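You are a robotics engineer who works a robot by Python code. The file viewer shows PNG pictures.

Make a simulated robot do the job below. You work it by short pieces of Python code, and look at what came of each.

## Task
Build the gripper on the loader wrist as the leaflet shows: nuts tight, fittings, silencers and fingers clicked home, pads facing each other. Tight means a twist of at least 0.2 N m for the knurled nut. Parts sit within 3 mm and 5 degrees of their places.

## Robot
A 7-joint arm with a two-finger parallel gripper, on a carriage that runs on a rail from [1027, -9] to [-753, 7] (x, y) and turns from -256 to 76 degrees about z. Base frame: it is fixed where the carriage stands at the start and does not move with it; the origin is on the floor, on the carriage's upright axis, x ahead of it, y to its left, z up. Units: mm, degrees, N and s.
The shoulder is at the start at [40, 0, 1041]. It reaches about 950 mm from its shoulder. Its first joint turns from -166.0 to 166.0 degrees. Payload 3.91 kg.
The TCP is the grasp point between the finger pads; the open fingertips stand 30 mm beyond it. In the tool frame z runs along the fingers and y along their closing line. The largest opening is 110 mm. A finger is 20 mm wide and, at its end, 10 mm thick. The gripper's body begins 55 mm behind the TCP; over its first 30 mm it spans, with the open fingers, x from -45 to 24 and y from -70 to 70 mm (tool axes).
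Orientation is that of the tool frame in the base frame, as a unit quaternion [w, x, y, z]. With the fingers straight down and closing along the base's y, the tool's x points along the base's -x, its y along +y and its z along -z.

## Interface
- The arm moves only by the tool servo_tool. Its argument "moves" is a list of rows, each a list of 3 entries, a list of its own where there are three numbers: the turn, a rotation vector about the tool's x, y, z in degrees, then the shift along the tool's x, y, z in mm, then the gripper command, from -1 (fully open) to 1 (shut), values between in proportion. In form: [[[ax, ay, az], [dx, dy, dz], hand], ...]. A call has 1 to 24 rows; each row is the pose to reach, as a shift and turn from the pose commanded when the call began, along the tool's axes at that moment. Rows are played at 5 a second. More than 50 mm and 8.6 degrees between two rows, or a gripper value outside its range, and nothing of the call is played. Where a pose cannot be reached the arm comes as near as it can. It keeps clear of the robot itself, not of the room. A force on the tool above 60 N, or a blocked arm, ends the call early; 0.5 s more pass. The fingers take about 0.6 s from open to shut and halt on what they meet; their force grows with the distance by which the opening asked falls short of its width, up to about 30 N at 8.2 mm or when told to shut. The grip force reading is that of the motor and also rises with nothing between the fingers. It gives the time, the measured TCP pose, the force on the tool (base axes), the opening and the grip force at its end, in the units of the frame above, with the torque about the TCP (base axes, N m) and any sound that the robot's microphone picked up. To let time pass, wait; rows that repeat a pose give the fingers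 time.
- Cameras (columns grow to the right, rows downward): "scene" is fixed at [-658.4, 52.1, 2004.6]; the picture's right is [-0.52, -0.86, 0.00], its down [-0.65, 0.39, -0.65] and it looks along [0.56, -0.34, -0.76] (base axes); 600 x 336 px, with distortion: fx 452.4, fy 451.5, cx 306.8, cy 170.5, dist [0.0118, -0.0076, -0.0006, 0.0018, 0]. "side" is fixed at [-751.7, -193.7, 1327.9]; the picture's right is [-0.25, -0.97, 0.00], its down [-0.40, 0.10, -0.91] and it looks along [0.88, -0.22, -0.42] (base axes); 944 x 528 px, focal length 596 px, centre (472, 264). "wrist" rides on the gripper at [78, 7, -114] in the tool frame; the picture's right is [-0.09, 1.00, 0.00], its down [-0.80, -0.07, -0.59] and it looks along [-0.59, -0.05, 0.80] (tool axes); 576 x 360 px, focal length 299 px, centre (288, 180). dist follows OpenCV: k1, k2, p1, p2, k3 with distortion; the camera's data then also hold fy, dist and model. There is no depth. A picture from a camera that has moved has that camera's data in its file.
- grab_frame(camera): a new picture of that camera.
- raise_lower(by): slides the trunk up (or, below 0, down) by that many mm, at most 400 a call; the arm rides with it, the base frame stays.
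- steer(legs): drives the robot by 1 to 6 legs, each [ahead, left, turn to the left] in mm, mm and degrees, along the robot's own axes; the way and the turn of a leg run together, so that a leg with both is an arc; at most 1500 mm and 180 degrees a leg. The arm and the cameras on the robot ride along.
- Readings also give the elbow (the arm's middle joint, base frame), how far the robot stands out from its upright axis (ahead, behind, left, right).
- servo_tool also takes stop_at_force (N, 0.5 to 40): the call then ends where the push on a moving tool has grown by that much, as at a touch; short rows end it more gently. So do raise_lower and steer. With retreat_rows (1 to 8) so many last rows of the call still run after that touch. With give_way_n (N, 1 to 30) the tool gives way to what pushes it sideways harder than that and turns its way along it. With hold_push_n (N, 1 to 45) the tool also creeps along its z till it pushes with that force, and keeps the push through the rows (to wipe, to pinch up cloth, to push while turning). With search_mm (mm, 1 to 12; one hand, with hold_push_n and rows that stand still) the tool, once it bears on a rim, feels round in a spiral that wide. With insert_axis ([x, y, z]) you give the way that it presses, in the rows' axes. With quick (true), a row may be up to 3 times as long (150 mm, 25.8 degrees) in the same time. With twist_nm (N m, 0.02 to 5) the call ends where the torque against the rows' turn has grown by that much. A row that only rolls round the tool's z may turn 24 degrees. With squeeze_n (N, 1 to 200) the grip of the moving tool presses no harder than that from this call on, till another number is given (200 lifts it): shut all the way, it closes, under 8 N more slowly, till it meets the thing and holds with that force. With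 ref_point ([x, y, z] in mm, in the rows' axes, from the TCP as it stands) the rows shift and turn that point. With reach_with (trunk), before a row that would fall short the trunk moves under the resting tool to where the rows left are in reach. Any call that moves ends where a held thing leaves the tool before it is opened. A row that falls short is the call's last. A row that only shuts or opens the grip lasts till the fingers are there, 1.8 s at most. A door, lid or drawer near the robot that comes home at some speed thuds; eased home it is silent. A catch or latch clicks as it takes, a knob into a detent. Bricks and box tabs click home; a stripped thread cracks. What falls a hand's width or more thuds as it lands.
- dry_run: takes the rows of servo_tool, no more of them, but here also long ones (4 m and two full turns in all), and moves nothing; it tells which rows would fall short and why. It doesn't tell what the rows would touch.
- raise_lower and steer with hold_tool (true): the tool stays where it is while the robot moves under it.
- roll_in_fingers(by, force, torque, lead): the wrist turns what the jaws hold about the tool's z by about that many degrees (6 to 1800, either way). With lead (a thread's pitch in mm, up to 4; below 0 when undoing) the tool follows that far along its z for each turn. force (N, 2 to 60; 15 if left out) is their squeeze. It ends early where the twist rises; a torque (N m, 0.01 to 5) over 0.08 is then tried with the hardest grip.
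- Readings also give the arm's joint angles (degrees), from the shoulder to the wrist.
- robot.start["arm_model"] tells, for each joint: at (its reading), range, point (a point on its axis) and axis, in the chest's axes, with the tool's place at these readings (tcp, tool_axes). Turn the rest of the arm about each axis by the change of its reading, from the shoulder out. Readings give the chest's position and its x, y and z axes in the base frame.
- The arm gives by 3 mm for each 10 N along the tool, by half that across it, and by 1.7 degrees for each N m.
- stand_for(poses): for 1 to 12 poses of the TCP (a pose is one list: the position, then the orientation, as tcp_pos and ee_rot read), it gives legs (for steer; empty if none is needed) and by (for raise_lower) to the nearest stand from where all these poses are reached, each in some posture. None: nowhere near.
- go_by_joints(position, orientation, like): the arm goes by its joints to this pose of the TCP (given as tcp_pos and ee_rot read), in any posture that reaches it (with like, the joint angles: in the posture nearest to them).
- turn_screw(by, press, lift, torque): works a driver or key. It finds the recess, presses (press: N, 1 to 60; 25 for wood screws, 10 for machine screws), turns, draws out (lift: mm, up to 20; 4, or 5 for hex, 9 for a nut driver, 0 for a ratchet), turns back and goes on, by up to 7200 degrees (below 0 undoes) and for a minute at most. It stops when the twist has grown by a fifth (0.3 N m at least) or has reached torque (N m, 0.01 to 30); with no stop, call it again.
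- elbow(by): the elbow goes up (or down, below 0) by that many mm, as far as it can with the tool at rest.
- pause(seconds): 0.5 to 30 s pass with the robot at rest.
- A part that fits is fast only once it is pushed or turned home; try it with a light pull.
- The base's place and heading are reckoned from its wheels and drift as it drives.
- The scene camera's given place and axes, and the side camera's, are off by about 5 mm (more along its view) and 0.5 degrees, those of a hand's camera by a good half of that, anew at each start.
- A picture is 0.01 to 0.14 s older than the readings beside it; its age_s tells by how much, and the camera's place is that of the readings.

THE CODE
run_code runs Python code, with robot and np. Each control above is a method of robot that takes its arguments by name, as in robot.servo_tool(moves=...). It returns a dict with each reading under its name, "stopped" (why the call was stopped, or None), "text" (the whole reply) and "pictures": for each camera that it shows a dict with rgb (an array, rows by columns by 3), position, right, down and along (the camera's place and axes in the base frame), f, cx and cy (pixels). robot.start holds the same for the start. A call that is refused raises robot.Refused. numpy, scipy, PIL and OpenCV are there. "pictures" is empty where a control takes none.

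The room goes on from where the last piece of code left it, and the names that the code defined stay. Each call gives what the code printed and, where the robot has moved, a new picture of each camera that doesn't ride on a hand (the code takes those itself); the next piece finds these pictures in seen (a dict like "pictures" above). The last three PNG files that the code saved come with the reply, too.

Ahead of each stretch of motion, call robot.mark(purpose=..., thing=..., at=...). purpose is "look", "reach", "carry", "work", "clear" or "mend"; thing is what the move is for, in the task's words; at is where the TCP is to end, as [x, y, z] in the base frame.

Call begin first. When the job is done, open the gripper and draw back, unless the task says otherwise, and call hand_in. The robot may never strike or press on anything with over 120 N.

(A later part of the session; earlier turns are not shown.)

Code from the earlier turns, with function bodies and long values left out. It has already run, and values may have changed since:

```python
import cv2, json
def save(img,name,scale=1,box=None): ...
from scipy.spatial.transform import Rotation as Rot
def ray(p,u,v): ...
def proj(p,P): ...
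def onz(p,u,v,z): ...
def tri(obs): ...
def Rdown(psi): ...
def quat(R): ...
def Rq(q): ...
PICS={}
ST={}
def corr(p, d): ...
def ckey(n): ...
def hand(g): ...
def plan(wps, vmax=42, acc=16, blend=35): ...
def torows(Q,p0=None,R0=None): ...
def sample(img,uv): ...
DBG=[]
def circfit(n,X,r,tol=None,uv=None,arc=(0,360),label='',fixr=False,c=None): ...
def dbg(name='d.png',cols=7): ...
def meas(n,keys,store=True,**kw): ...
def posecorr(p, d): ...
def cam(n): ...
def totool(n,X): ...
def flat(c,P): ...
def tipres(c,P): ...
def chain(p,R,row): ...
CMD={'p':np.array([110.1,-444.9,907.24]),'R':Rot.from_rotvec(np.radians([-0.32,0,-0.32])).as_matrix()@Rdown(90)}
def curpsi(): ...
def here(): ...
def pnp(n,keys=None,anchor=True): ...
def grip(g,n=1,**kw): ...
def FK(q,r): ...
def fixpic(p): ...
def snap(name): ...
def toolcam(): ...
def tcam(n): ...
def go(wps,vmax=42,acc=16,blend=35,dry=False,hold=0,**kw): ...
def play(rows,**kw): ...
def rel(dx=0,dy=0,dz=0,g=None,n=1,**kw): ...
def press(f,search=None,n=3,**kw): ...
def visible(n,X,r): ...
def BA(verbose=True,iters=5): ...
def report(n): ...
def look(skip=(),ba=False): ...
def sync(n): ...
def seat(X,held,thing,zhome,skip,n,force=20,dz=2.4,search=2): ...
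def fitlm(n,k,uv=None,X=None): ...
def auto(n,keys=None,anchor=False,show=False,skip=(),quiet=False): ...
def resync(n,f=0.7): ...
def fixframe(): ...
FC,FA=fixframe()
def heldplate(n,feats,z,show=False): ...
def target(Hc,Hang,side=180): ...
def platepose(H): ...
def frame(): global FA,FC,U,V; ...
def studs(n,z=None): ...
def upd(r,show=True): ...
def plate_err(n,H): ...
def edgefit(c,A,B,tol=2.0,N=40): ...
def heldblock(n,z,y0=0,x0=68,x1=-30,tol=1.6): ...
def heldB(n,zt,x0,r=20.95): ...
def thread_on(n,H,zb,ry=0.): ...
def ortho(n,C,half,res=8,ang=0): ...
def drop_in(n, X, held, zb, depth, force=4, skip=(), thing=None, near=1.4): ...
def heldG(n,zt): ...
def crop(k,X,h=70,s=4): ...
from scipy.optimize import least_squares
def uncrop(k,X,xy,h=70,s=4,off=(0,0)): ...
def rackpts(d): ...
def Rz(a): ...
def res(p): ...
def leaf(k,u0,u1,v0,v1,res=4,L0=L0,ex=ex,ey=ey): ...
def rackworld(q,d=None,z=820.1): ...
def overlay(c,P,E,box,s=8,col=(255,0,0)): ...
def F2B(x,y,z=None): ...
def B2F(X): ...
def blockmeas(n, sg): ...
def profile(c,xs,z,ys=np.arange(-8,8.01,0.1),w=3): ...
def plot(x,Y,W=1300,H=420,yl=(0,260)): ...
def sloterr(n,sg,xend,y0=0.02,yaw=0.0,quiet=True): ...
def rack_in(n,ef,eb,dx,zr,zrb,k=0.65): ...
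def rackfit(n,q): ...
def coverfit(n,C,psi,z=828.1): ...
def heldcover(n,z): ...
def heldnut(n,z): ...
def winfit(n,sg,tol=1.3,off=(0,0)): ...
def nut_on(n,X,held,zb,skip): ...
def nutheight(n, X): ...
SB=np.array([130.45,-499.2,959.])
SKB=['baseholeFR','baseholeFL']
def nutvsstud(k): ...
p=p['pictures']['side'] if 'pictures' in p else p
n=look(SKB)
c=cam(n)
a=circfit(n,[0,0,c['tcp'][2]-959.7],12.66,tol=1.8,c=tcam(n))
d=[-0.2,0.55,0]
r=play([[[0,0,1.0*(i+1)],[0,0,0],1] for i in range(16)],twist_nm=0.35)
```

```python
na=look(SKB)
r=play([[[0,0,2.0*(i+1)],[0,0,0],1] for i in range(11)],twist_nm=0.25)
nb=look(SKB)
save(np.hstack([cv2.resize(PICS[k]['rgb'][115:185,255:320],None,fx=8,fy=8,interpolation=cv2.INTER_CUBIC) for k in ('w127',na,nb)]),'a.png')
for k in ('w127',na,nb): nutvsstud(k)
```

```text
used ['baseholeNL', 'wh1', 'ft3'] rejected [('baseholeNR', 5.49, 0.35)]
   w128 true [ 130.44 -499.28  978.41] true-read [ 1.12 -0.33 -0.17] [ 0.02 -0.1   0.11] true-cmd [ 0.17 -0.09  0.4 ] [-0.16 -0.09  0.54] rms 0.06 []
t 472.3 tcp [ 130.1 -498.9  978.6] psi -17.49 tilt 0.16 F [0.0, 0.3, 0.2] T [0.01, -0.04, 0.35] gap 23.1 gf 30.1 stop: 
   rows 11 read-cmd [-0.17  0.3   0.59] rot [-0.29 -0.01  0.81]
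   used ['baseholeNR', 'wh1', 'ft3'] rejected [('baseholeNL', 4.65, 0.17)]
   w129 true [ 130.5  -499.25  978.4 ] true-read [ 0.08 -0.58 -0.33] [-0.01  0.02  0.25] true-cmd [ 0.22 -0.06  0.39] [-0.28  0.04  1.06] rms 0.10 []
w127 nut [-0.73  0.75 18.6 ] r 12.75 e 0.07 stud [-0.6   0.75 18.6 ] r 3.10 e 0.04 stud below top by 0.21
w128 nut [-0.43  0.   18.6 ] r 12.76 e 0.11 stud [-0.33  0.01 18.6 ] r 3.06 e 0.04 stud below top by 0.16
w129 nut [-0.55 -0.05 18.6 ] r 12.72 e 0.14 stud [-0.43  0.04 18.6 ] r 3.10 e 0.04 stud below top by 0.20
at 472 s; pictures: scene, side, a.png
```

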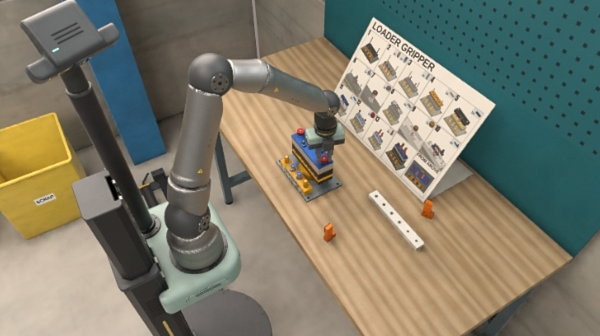

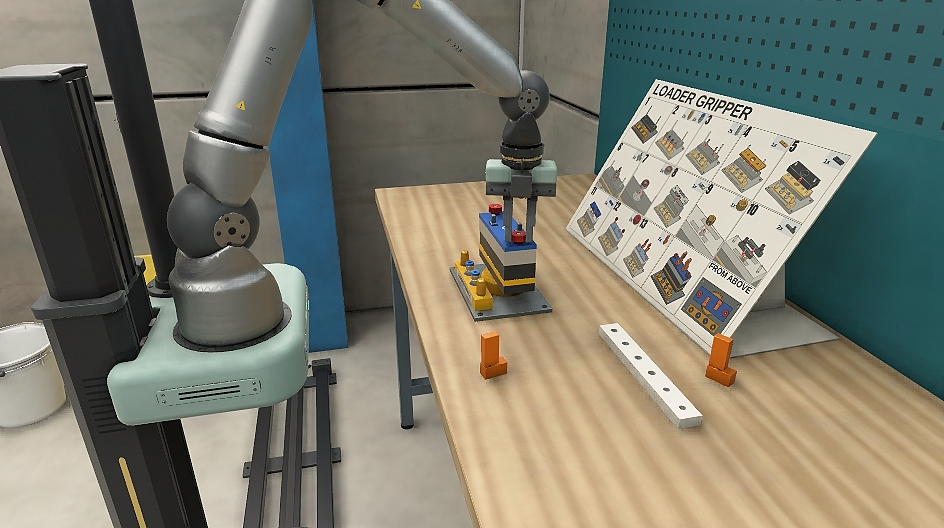

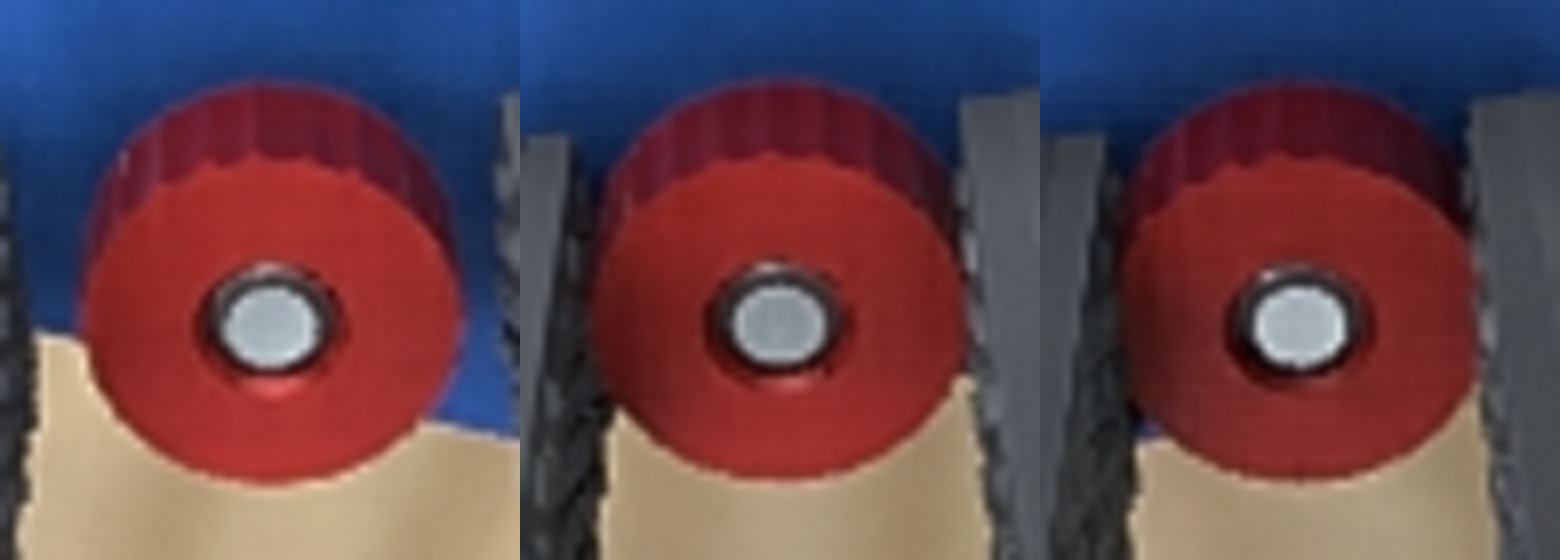

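```python
F1=[-54,-405,853.]; F2=[-146,-716,853.]
for nm,X in (('f1',F1),('f2',F2)):
    for k in PICS:
        c=cam(k); uv=proj(c,np.array(X))[0]; dd=np.array(X)-c['position']
        if k[0]=='w' and 5<uv[0]<571 and 5<uv[1]<260 and dd@np.array(c['along'])>0: print(nm,k,uv.round(0),round(np.linalg.norm(dd)),end=' | ')
    print()
save(np.vstack([np.hstack([crop(k,F1,70,4) for k in ks]) for ks in (['w8','w108','w123'],['w124','w126','w114'])]),'a.png')
save(np.vstack([np.hstack([crop(k,F2,70,4) for k in ks]) for ks in (['w32','w33','w14'],['w86','w87','S2'])]),'b.png')
```

```text
f1 w1 [89. 46.] 321 | f1 w8 [381. 124.] 182 | f1 w9 [391. 145.] 166 | f1 w26 [187. 256.] 256 | f1 w92 [222. 259.] 429 | f1 w108 [446.  35.] 158 | f1 w109 [475.  40.] 142 | f1 w110 [476.  41.] 141 | f1 w114 [ 56. 242.] 467 | f1 w115 [ 59. 246.] 467 | f1 w123 [110. 179.] 358 | f1 w124 [540.  92.] 331 | f1 w126 [485. 162.] 350 | f1 w127 [167. 223.] 368 | f1 w128 [211. 242.] 375 | f1 w129 [274. 253.] 380 | 
f2 w32 [214. 194.] 207 | f2 w33 [203. 219.] 192 | f2 w34 [203. 220.] 191 | f2 w86 [566. 242.] 306 | f2 w129 [550. 234.] 468 |
at 472 s; pictures: a.png, b.png
```

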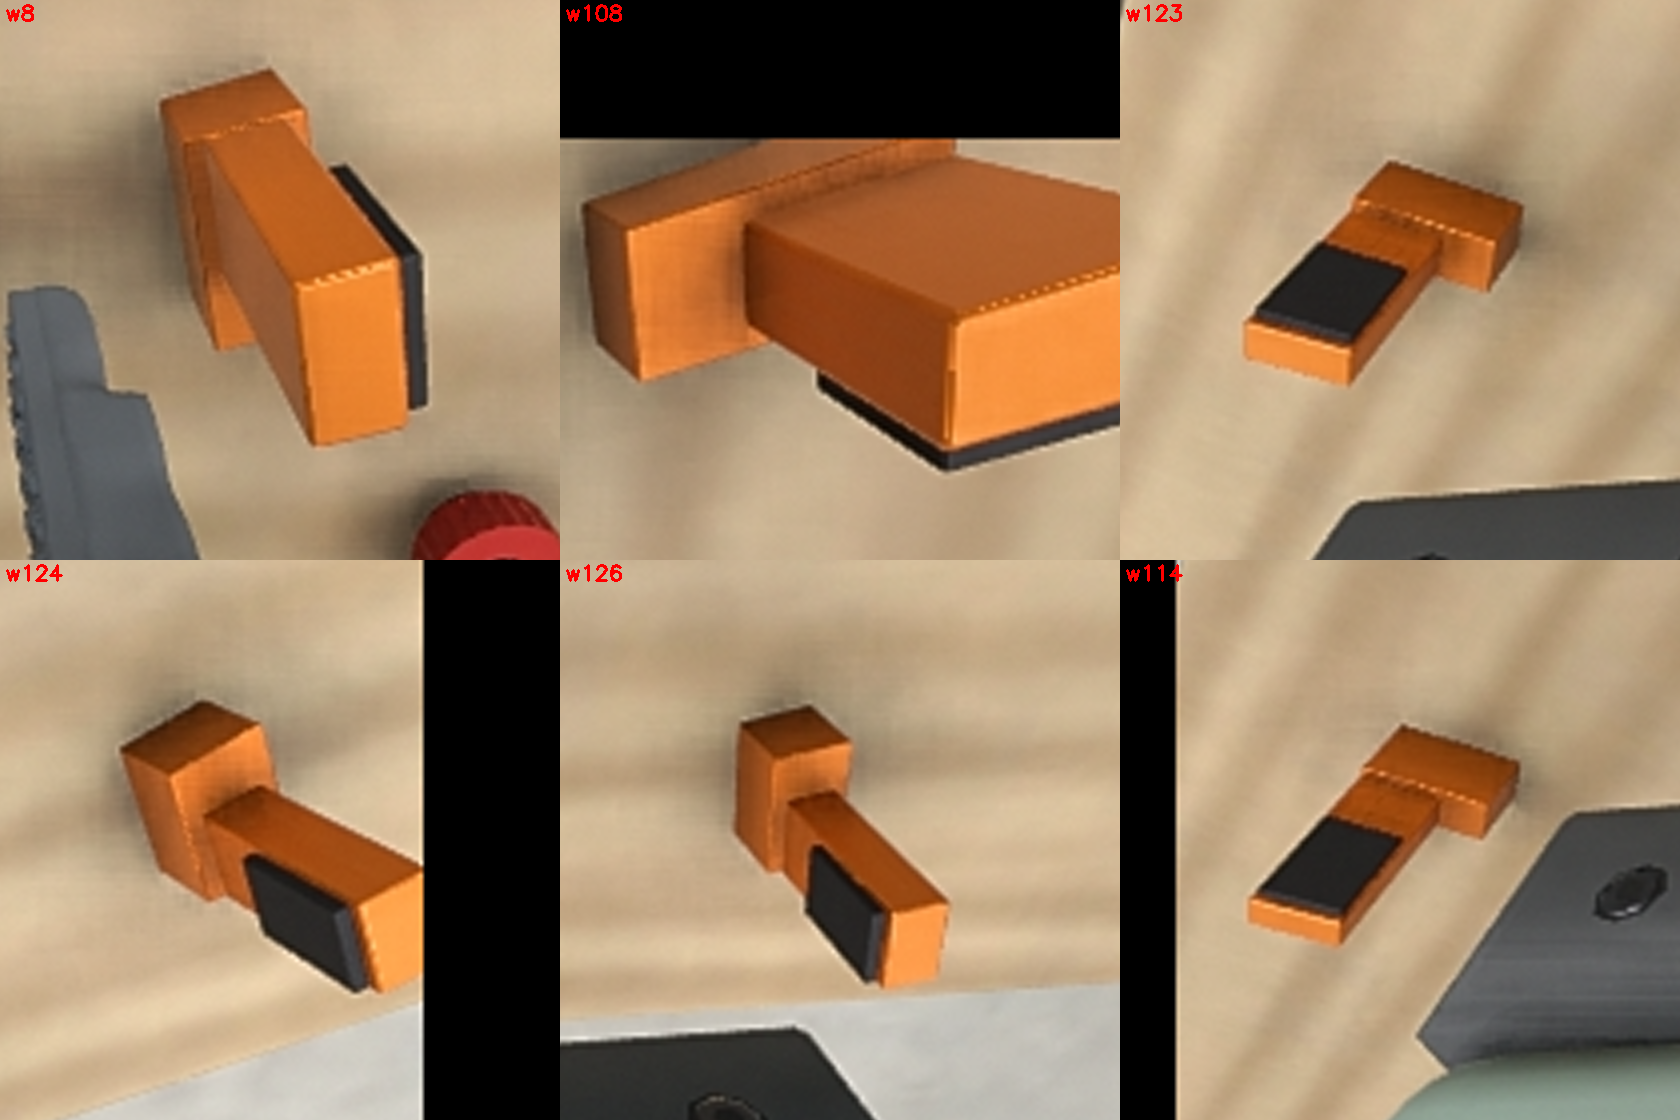

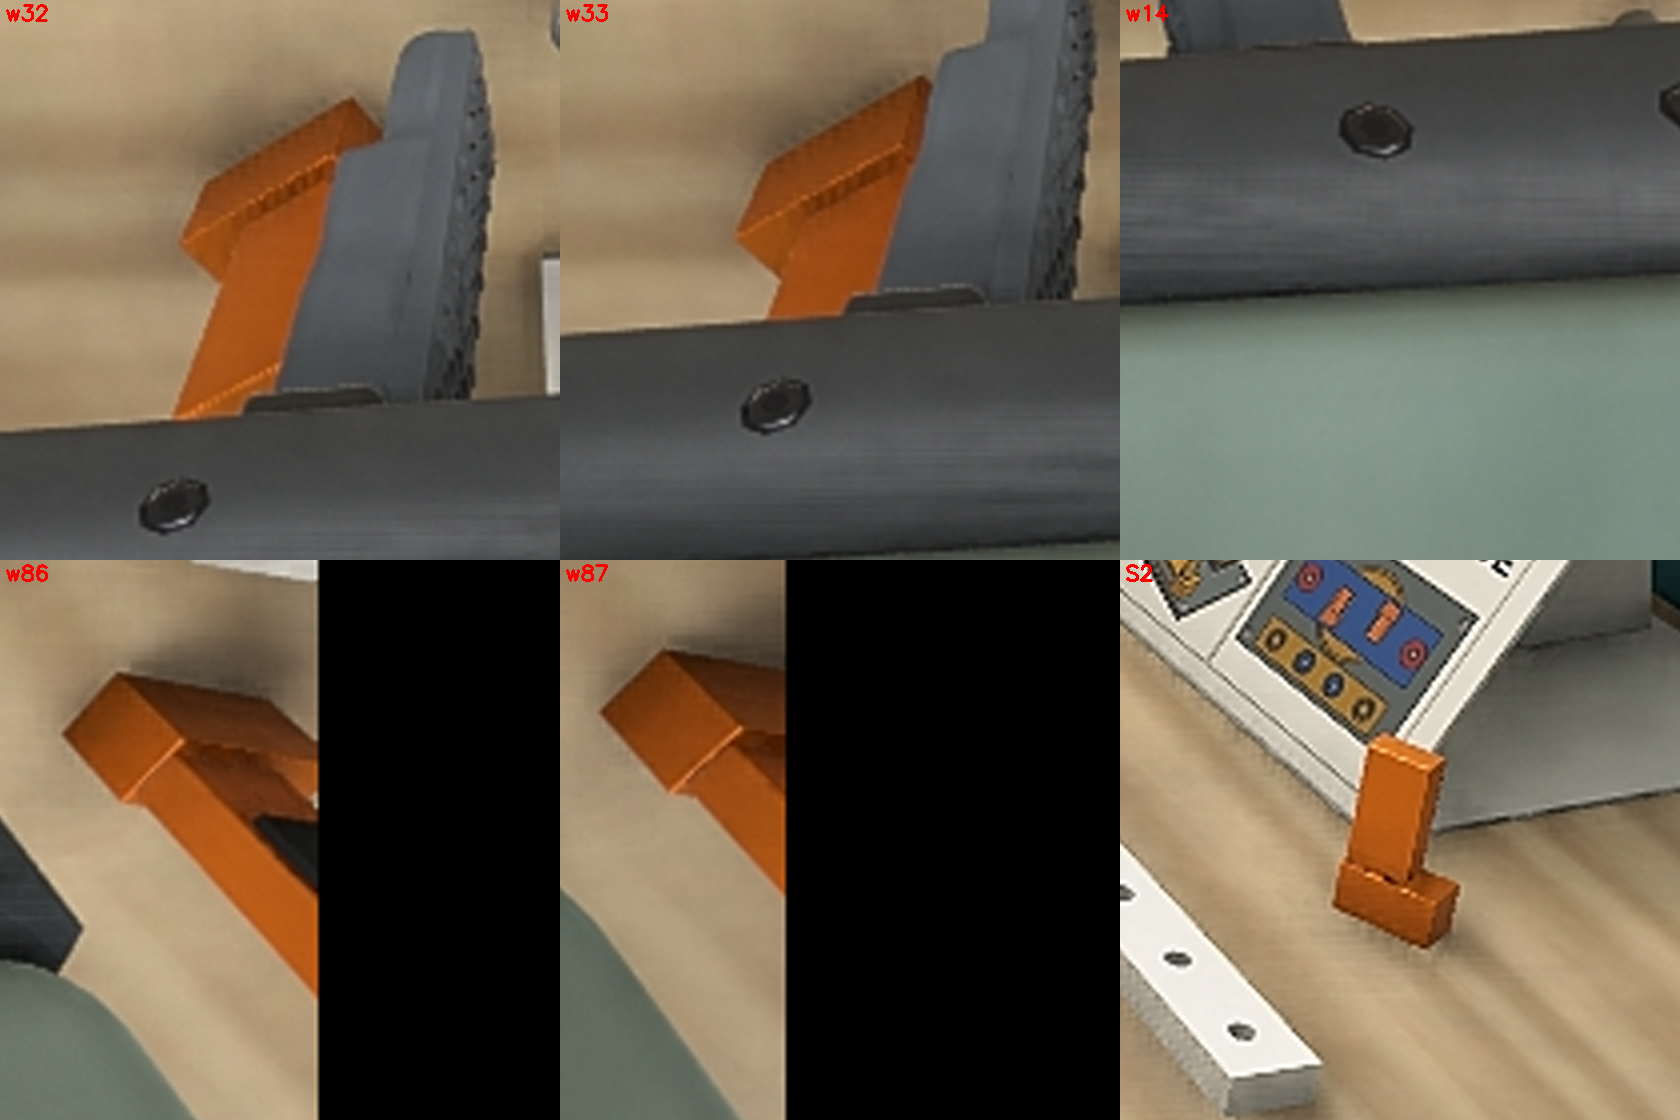

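```python
def fingpts(d):
    a1,a2,b,c_,h,t,w,Ht=d[:8]; P={}
    for nx,xf,xb in (('B',-a1,-t/2),('P',a2,t/2)):
        for ny,yf,yb in (('S',-b,-w/2),('H',c_,w/2)):
            P['fb'+nx+ny]=(xf,yf,0); P['ft'+nx+ny]=(xf,yf,h); P['bb'+nx+ny]=(xb,yb,h); P['bt'+nx+ny]=(xb,yb,Ht)
    return {k:np.array(v,float) for k,v in P.items()}
OF1=[('w8',(0,0),dict(fbBH=(160,102),fbPH=(272,68),ftBH=(186,143),ftPH=(305,108),ftBS=(218,350),bbBH=(207,148),bbPH=(290,122),btBH=(298,286),btPH=(400,260),btBS=(315,446),btPS=(406,424))),
('w108',(560,0),dict(fbBS=(583,204),ftBS=(629,232),ftPS=(642,381),fbPS=(597,343),bbBS=(746,223),bbPS=(748,331),bbBH=(953,157),btBS=(952,321),btPS=(950,447))),
('w123',(1120,0),dict(fbPH=(1390,161),fbPS=(1523,205),ftPS=(1495,242),ftPH=(1354,203),ftBS=(1490,291),fbBS=(1519,250),btPH=(1245,321),btPS=(1352,348),btBS=(1348,385),btBH=(1246,358),bbPS=(1440,240))),
('w124',(0,560),dict(fbPS=(120,748),fbBS=(205,701),ftBS=(261,724),ftPS=(171,774),ftPH=(207,900),fbPH=(160,866),bbPS=(206,815),bbBS=(265,786),btPS=(358,903),btPH=(381,993))),
('w126',(560,560),dict(fbPS=(740,722),fbBS=(811,705),ftBS=(852,741),ftPS=(774,758),ftPH=(772,872),fbPH=(735,833),bbPS=(788,801),bbBS=(836,790),btPS=(890,912),btBS=(949,902),btBH=(939,979),btPH=(882,989)))]
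OF2=[('w32',(0,0),dict(fbBH=(353,97),fbBS=(204,184),ftBS=(181,243),bbBS=(236,232),btBS=(174,417))),
('w33',(560,0),dict(fbBH=(922,76),fbBS=(766,168),ftBS=(736,237))),
('w86',(0,560),dict(fbBH=(63,734),fbPH=(120,673),ftPH=(186,741),ftBH=(124,803),fbPS=(270,703))),
('w87',(560,560),dict(fbBH=(600,711),fbPH=(665,650),ftPH=(742,728),ftBH=(673,793))),
('S2',(1120,560),dict(btBH=(1367,745),btBS=(1430,762),btPS=(1445,754),fbBH=(1334,906),fbBS=(1427,949),fbPS=(1451,929),ftBS=(1435,905)))]
ALLO=[(0,F1,o) for o in OF1]+[(1,F2,o) for o in OF2]
def resf(p):
    P=fingpts(p[:8]); e=[]
    for i,(w,X,(k,off,D)) in enumerate(ALLO):
        c=cam(k); q=p[8+3*w:11+3*w]; sh=p[14+2*i:16+2*i]
        for nm,xy in D.items(): e.append(proj(c,(Rz(q[2])@P[nm]+[q[0],q[1],820.1])[None])[0]+sh-uncrop(k,X,np.array(xy)+0.5,off=off)-0.375)
    return np.r_[np.concatenate(e),p[14:]*0.7]
s=least_squares(resf,np.r_[8,8,24,12,17,11,24,66,-54,-401,12,-146,-716,-70,np.zeros(2*len(ALLO))],loss='soft_l1',f_scale=0.5)
print(s.x.round(2)); print(np.abs(s.fun[:-2*len(ALLO)]).reshape(-1,2).max(1).round(1))
FD=s.x[:8].copy(); FQ1=s.x[8:11].copy(); FQ2=s.x[11:14].copy()
```

```text
[   8.73    8.53   24.1    11.36   19.52   11.25   22.36   67.06  -54.51 -398.57   11.24 -141.7  -714.52  -62.37    0.13    0.14    0.12    0.05
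   -0.01    0.11    0.44   -0.17    0.53    0.1    -0.     -0.4     0.15    0.35   -0.7     0.36    0.57    0.05    0.75    0.16]
[0.3 0.3 0.4 0.6 0.3 2.  1.1 0.4 0.3 0.1 0.6 0.4 0.3 0.3 0.4 0.2 1.7 0.1 0.9 0.8 0.2 0.3 0.6 1.  0.6 0.8 0.5 0.9 0.2 0.4 0.9 0.2 0.6 0.1 0.2 1.1 0.6
 1.2 1.6 0.4 0.3 0.1 0.1 0.2 0.8 0.6 0.2 0.4 0.5 0.9 0.  0.9 0.3 0.2 0.6 0.5 2.4 1.3 0.1 0.8 0.6 0.2 0.1 0.2 0.1 0.5 0.2 0.3 0.2 0.5 0.4 1.8 0.9 0.3
 0.2 0.4 0.6]
at 472 s; pictures: none, as the robot has not moved
```

```python
resync(nb,0.6)
robot.mark(purpose='clear',thing='knurled nut',at=[130.5,-499.3,1006.])
play([[[0,0,0],[0,0,0],hand(34)],[[0,0,0],[0,0,-4],hand(37)],[[0,0,0],[0,0,-16],hand(37)],[[0,0,0],[0,0,-28],hand(37)]])
np2=look(SKB); resync(np2,0.6); nutvsstud(np2) if False else None
save(PICS[np2]['rgb'],'c.png',2)
robot.mark(purpose='reach',thing='finger',at=[float(FQ1[0]),float(FQ1[1]),870.6])
go([(90,-478,1012,-10,37),(FQ1[0]+10,FQ1[1]-6,975,9,37),(FQ1[0],FQ1[1],935,FQ1[2],37),(FQ1[0],FQ1[1],898,FQ1[2],37,25)])
n=look(SKB)
FE=[('fbPS','fbPH'),('ftPS','ftPH'),('ftPS','ftBS'),('ftBS','ftBH'),('ftPH','ftBH'),('fbPS','ftPS'),('fbPH','ftPH'),('btPS','btPH'),('btBS','btBH'),('btPS','btBS'),('btPH','btBH'),('bbPS','btPS'),('bbPH','btPH'),('bbPS','bbPH')]
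def fingworld(q,z=820.1): return {k:Rz(q[2])@v+[q[0],q[1],z] for k,v in fingpts(FD).items()}
save(overlay(cam(n),fingworld(FQ1),FE,(225,80,335,215),7),'a.png')
```

```text
t 473.8 tcp [ 131.3 -498.2 1005.5] psi -18.64 tilt 0.23 F [0.1, -0.8, 0.2] T [-0.01, 0.0, -0.01] gap 37.1 gf 0.1 stop: 
   rows 4 read-cmd [ 0.94  1.14 -0.74] rot [ 0.01  0.06 -0.97]
   used ['baseholeNL', 'baseholeNR', 'wh1', 'ft3'] rejected []
   w130 true [ 131.01 -498.72 1006.49] true-read [ 0.03 -0.16  0.28] [-0.03  0.06  0.07] true-cmd [0.65 0.62 0.25] [-0.1   0.11 -0.91] rms 0.11 []
t 476.2 tcp [ -55.9 -396.6  897.9] psi 10.67 tilt 0.26 F [0.7, -0.5, -0.2] T [-0.01, 0.01, 0.0] gap 37.1 gf 0.0 stop: 
   rows 10 read-cmd [-1.39  1.97 -0.1 ] rot [ 0.14 -0.22 -0.57]
   used [] rejected []
at 476 s; pictures: scene, side, c.png, a.png
```

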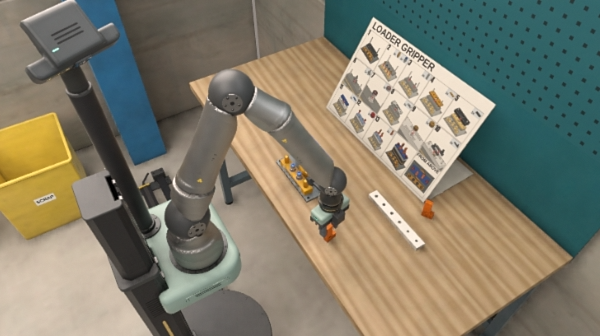

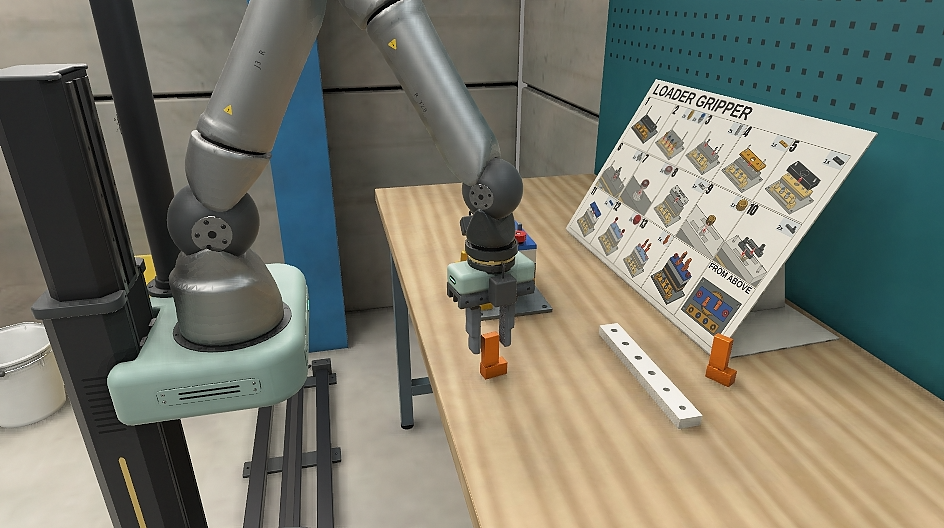

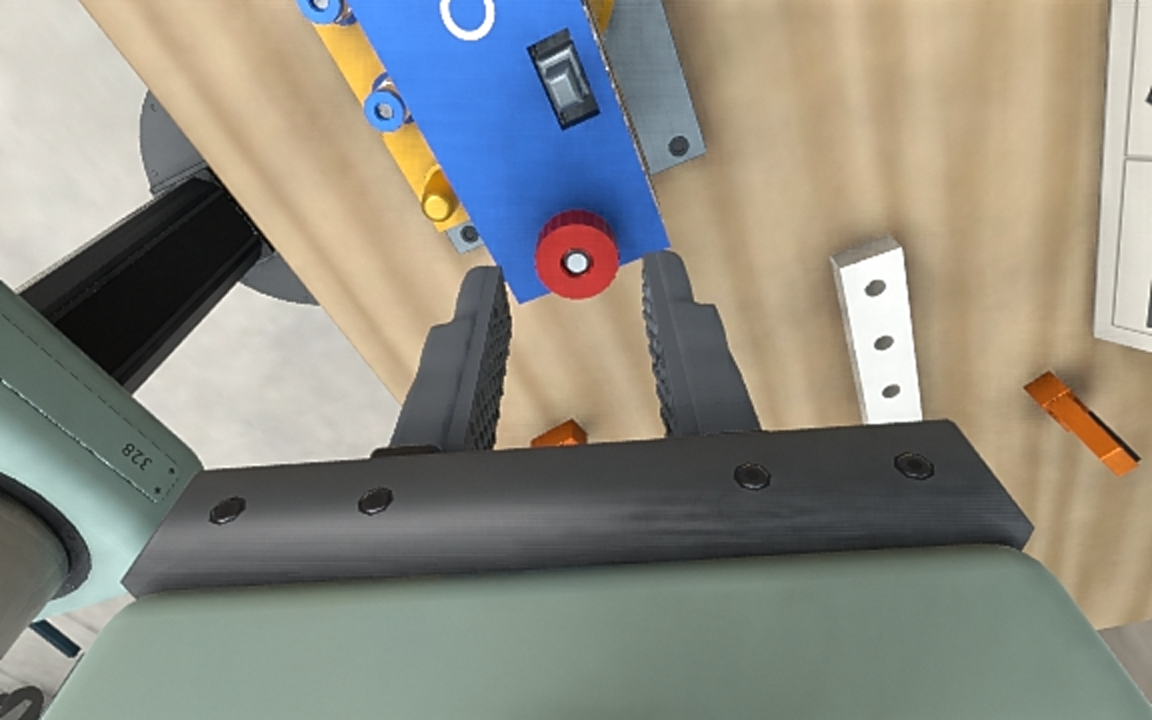

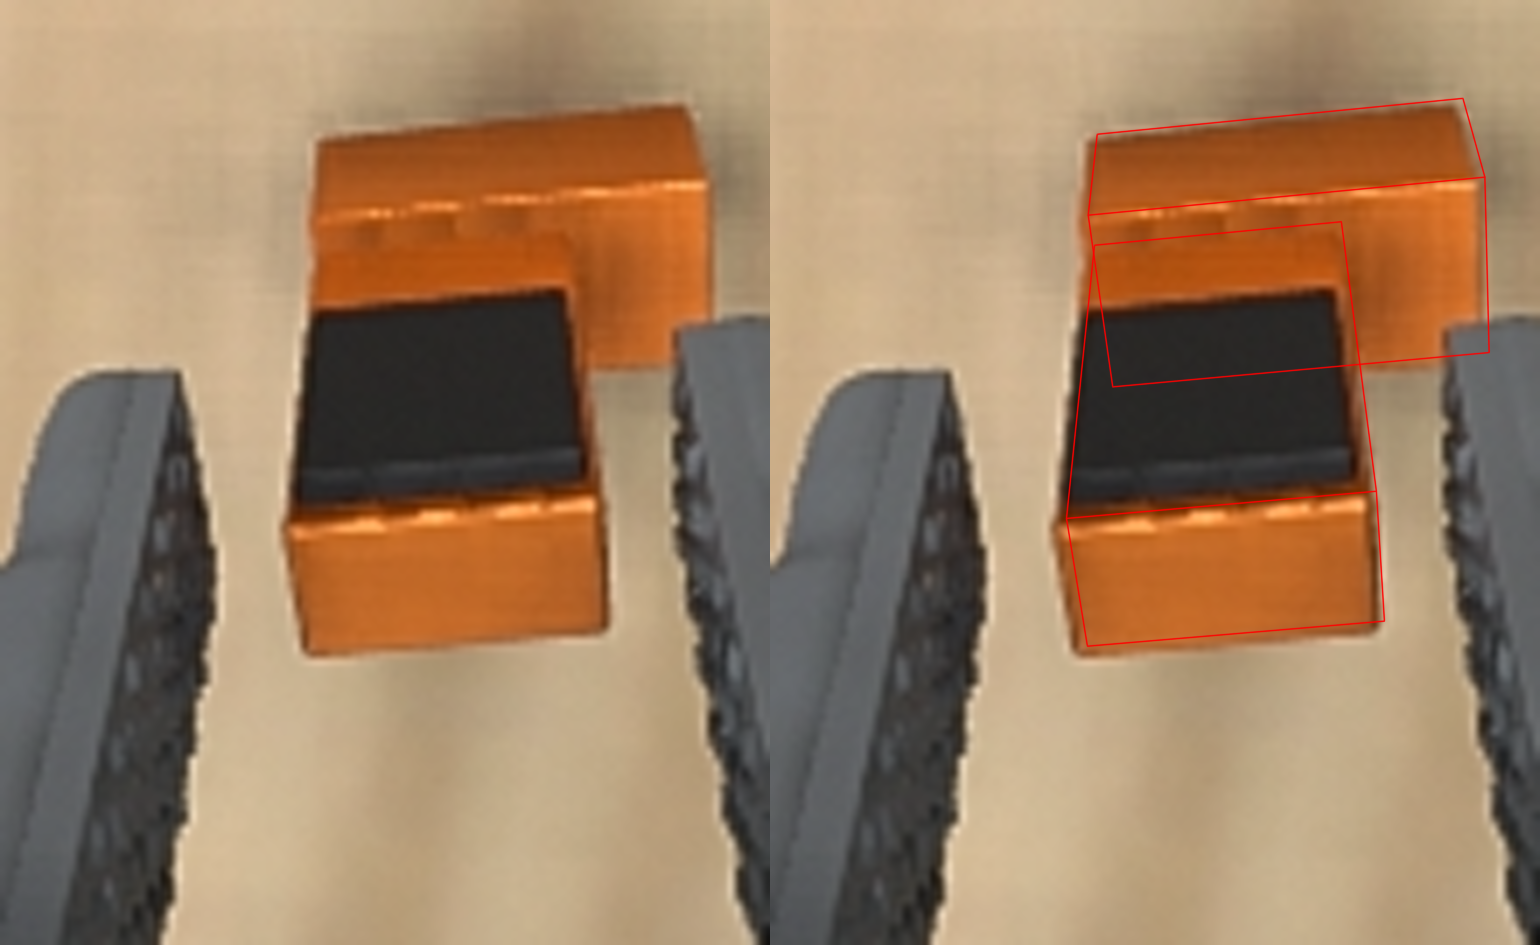

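```python
def fitmodel(c,Pfun,p0,edges,prior,tol=3.0,its=3):
    p=np.array(p0,float); p0=p.copy()
    for it in range(its):
        P=Pfun(p); M=[]; t_=tol if it==0 else tol*0.55
        for e in edges:
            a,b=e[:2]; s0,s1=e[2:] if len(e)>2 else (0.15,0.85)
            ss=np.linspace(s0,s1,14); X=P[a]+(P[b]-P[a])*ss[:,None]; uv=proj(c,X); d=uv[-1]-uv[0]; d/=np.linalg.norm(d); nr=np.array([-d[1],d[0]])
            os_=np.linspace(-t_,t_,31); I=sample(c['rgb'],uv[:,None,:]+nr*os_[None,:,None]); G=np.linalg.norm(np.gradient(I,axis=1),axis=2)
            j=G[:,1:-1].argmax(1)+1; ii=np.arange(len(ss)); A,B,D=G[ii,j-1],G[ii,j],G[ii,j+1]
            o=os_[j]+np.clip(0.5*(A-D)/(A-2*B+D-1e-9),-1,1)*(os_[1]-os_[0]); M.append((a,b,ss,nr,uv+nr*o[:,None]))
        def f(q):
            P=Pfun(q); return np.r_[np.concatenate([(proj(c,P[a]+(P[b]-P[a])*ss[:,None])-uv)@nr for a,b,ss,nr,uv in M]),0.5*(q-p0)/prior]
        s=least_squares(f,p,loss='cauchy',f_scale=0.3); p=s.x
    print('   fit',p.round(2),'edge res',np.median(s.fun[:-len(p)].reshape(len(edges),-1),axis=1).round(2))
    return p
EP=[('fbPS','fbPH'),('fbPS','ftPS'),('fbPH','ftPH'),('ftPS','ftBS',0.1,0.55),('btBS','btBH'),('btPS','btBS'),('btPH','btBH')]
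FQ1=fitmodel(cam(n),fingworld,FQ1,EP,np.array([3,3,3.]))
c=cam(n); t=totool(n,[*FQ1[:2],872.3]); dpsi=FQ1[2]-np.degrees(np.arctan2(c['Rt'][1,0],c['Rt'][0,0])); print(t,dpsi)
play([[[0,0,-dpsi*k],[0.85*t[0]*k,0.85*t[1]*k,t[2]*f],hand(g)] for k,f,g in ((0.7,0.3,36),(1,0.72,33),(1,1,31))])
n=look(SKB); EP2=[('fbPS','fbPH'),('fbPS','ftPS',0.1,0.6),('fbPH','ftPH'),('btBS','btBH'),('btPS','btBS'),('btPH','btBH')]
q=fitmodel(cam(n),lambda p:fingworld(p[:3],p[3]),np.r_[FQ1,820.1],EP2,np.array([3,3,3.,1.]))
print(cam(n)['tcp'],totool(n,[*q[:2],q[3]+50.7]))
save(overlay(cam(n),fingworld(q[:3],q[3]),FE,(225,80,345,235),6),'a.png')
```

```text
fit [ -55.44 -398.32   13.65] edge res [-0.35  0.06 -0.43  0.3   0.43  0.61 -1.57]
[-0.23  1.25 25.88] 2.9850841985580647
t 477.1 tcp [ -54.  -398.5  873. ] psi 14.01 tilt 0.16 F [-0.4, -0.2, -0.2] T [-0.02, 0.0, -0.03] gap 30.3 gf 0.0 stop: 
   rows 3 read-cmd [0.49 1.14 0.88] rot [ 0.13 -0.1  -0.22]
   used [] rejected []
   fit [ -53.86 -398.5    10.8   820.94] edge res [ 0.06 -0.05  0.16 -0.08  0.85 -0.27]
[ -53.65 -398.68  872.19] [-0.16 -0.22  0.55]
at 477 s; pictures: scene, side, a.png
```

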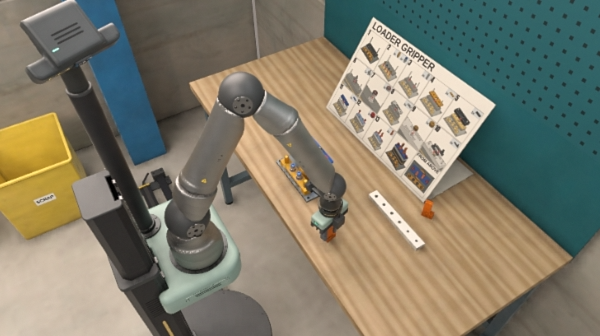

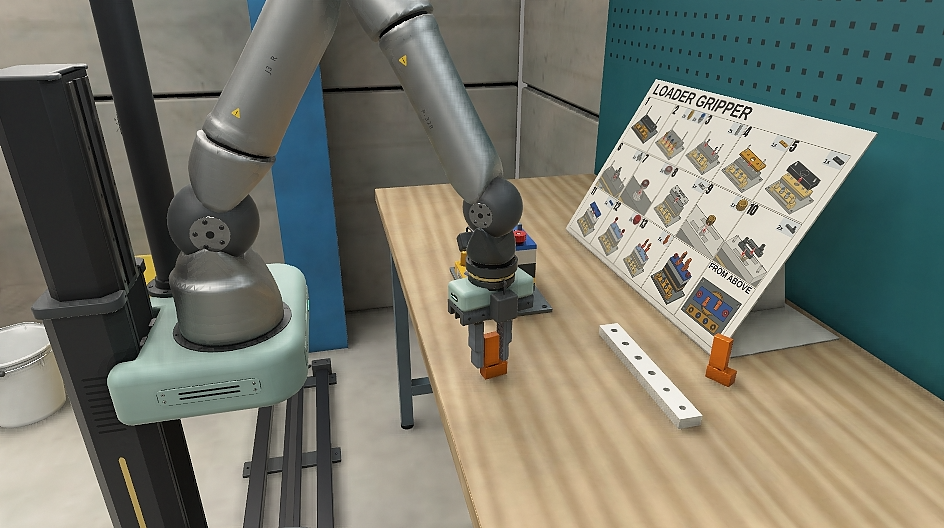

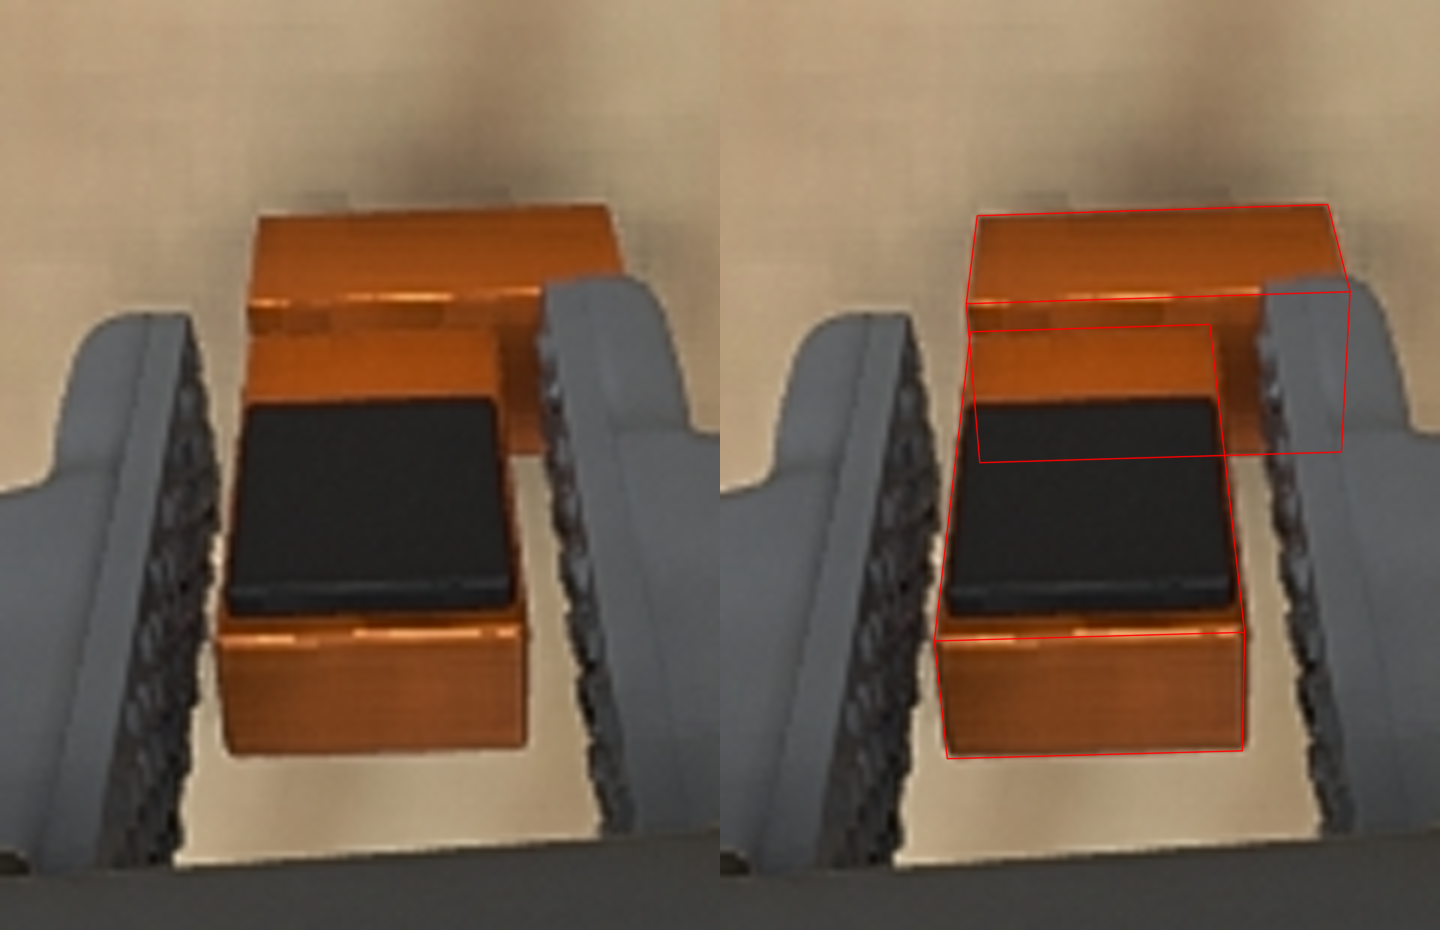

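```python
d=[-0.1,-0.2,0.6]
play([[[0,0,3.0],d,hand(27)]]+[[[0,0,3.0],d,1]]*3)
ng=look(SKB); c=cam(ng); print(c['tcp'])
def fingtool(p,back=False):
    # p: x,y,z of the blade's centre at the foot's sole, yaw, pitch, roll in the tool frame
    B=np.diag([-1.,1,-1]) if back else np.diag([1.,-1,-1])
    R_=Rot.from_rotvec(np.radians([p[5],p[4],p[3]])).as_matrix()@B
    P={k:R_@v+p[:3] for k,v in fingpts(FD).items()}; P['sock']=R_@np.array([0,-16.3,0])+p[:3]; P['R']=R_; return P
EH=[('fbPS','fbPH'),('fbPS','ftPS',0.1,0.6),('fbPH','ftPH',0.1,0.8),('btBS','btBH',0.2,0.8),('ftPS','ftPH',0.45,0.9)]
hp=fitmodel(tcam(ng),fingtool,[0,0,c['tcp'][2]-820.1,0,0,0],EH,np.array([2,0.3,0.7,1,0.3,0.3]))
print(fingtool(hp)['sock'])
save(overlay(tcam(ng),fingtool(hp),FE,(225,80,345,235),6),'a.png')
# pegs
for sg,ks in ((-1,('w130','w126','w107','w92')),(1,('w111','w126','w107','w99'))):
    ims=[]
    for k in ks: ims.append(ortho(k,F2B(26*sg,16.3*sg,959.0),(11,11),18,FA))
    if sg<0: top=np.hstack(ims)
save(np.vstack([top,np.hstack(ims)]),'b.png')
```

```text
t 478.0 tcp [ -54.1 -398.1  873.2] psi 11.14 tilt 0.36 F [1.0, 0.2, 2.7] T [0.0, -0.04, 0.01] gap 22.7 gf 30.7 stop: 
   | mean force: [1.34, 0.65, 2.89]
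   rows 4 read-cmd [0.54 1.37 1.68] rot [ 0.15 -0.33 -0.09]
   used [] rejected []
[ -53.78 -398.04  873.36]
   fit [-0.28  0.07 52.17  0.95  0.02  0.  ] edge res [-0.03  0.05 -0.08 -0.04  0.18]
[-0.55 16.37 52.17]
at 478 s; pictures: scene, side, a.png, b.png
```

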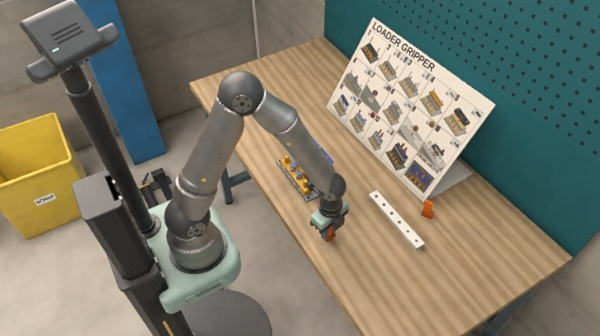

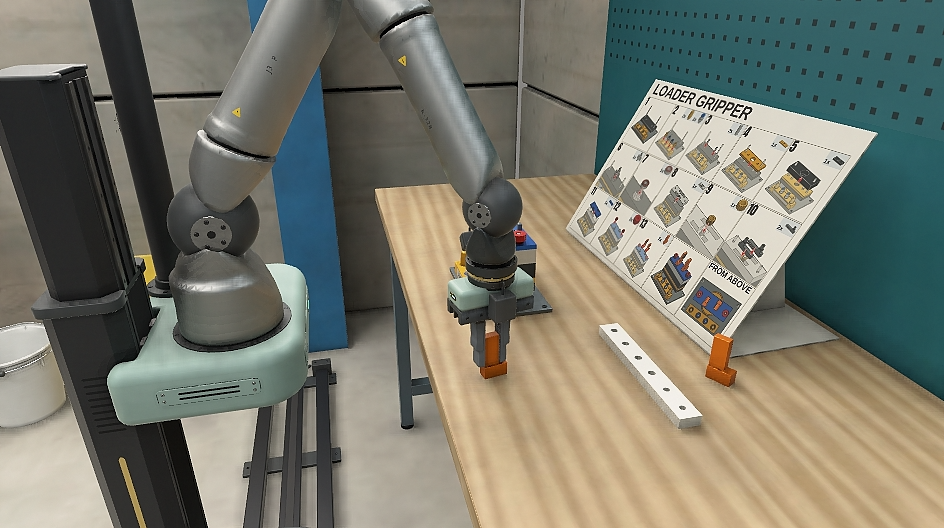

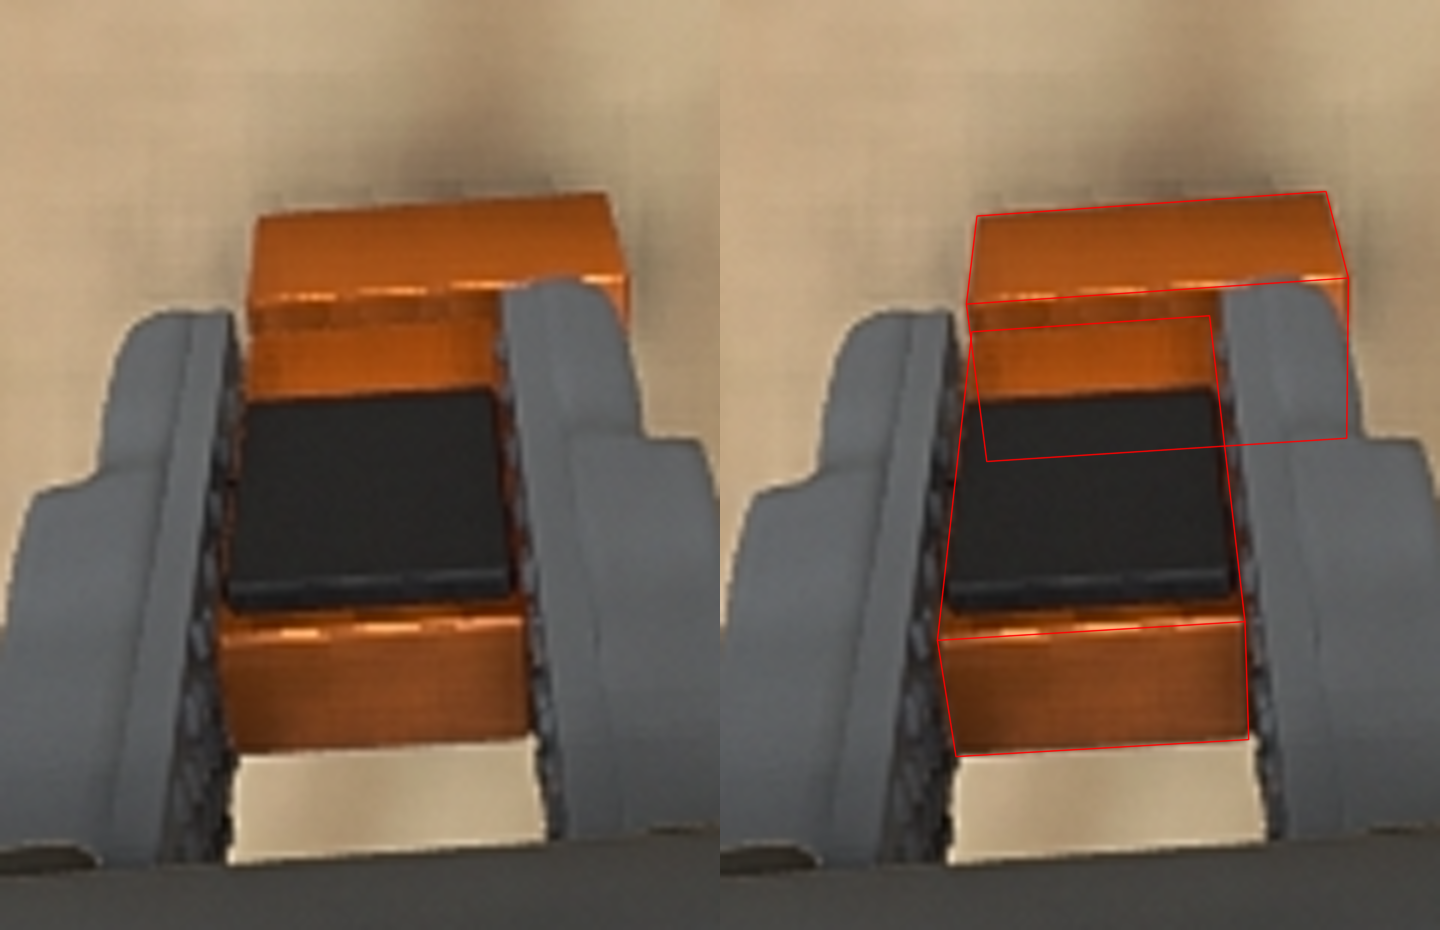

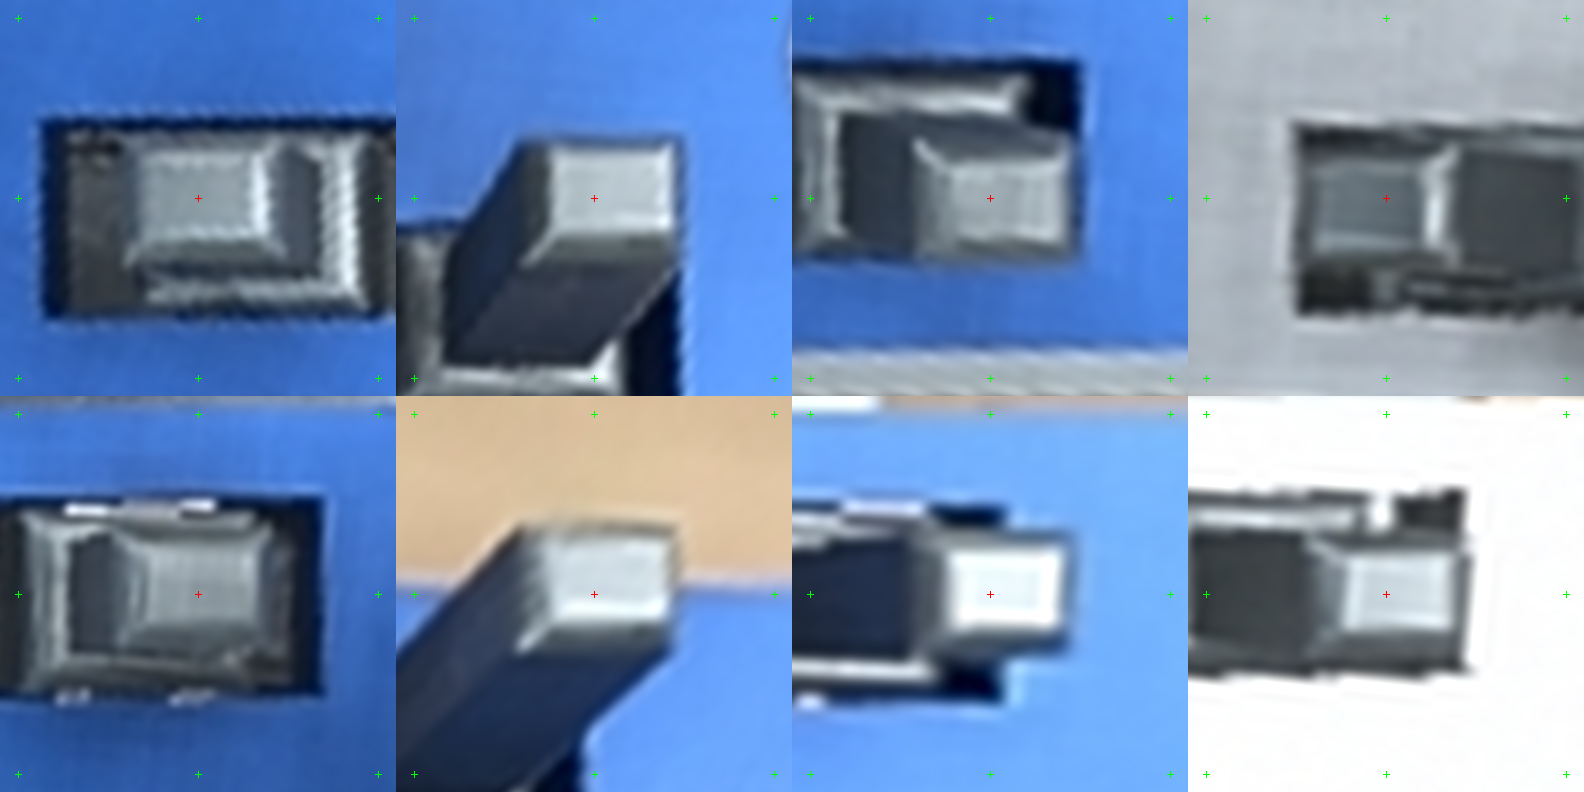

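```python
PG2=F2B(-25.75,-16.35,960.4); PG1=F2B(25.9,16.6,960.4)
zs=52.9; sock=np.array([-0.7,16.35])
T=PG2-Rdown(FA)@[*sock,0]
resync(ng,0.4)
robot.mark(purpose='carry',thing='finger',at=[float(T[0]),float(T[1]),997.5])
p=here()
go([(p[0],p[1],900,None,0,16),(20,-432,1020,7,0),(110,-472,1040,2,0),(T[0],T[1],1036,FA,0),(T[0],T[1],960.4+5+zs,FA,0,12)],vmax=38,acc=14,blend=25)
n=look(SKB)
hp=fitmodel(tcam(n),fingtool,[-0.3,0.07,52.2,0.5,0,0],EH,np.array([2,0.3,0.7,1,0.3,0.3]))
print(fingtool(hp)['sock'],'peg',totool(n,PG2))
save(overlay(tcam(n),fingtool(hp),FE,(225,80,345,235),6),'a.png')
save(PICS[n]['rgb'],'b.png',2.5)
```

```text
t 481.0 tcp [ 177.1 -499.6 1017.5] psi -0.57 tilt 0.34 F [-1.0, -0.6, -0.6] T [0.02, -0.01, 0.03] gap 22.7 gf 30.4 stop: 
   rows 13 read-cmd [-0.32 -0.23 -0.8 ] rot [ 0.34 -0.   -0.02]
   used ['baseholeNL', 'wh1', 'ft2', 'ft3', 'ring'] rejected []
   w134 true [ 177.29 -500.33 1017.5 ] true-read [ 0.37 -0.37  0.05] [ 0.04  0.01 -0.03] true-cmd [-0.13 -0.96 -0.8 ] [ 0.35  0.06 -0.12] rms 0.12 []
   fit [-0.27  0.15 52.59  0.84  0.34  0.01] edge res [-0.11 -0.05  0.09  0.01  0.04]
[-0.51 16.45 52.59] peg [-0.48 15.74 57.01]
at 481 s; pictures: scene, side, a.png, b.png
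```

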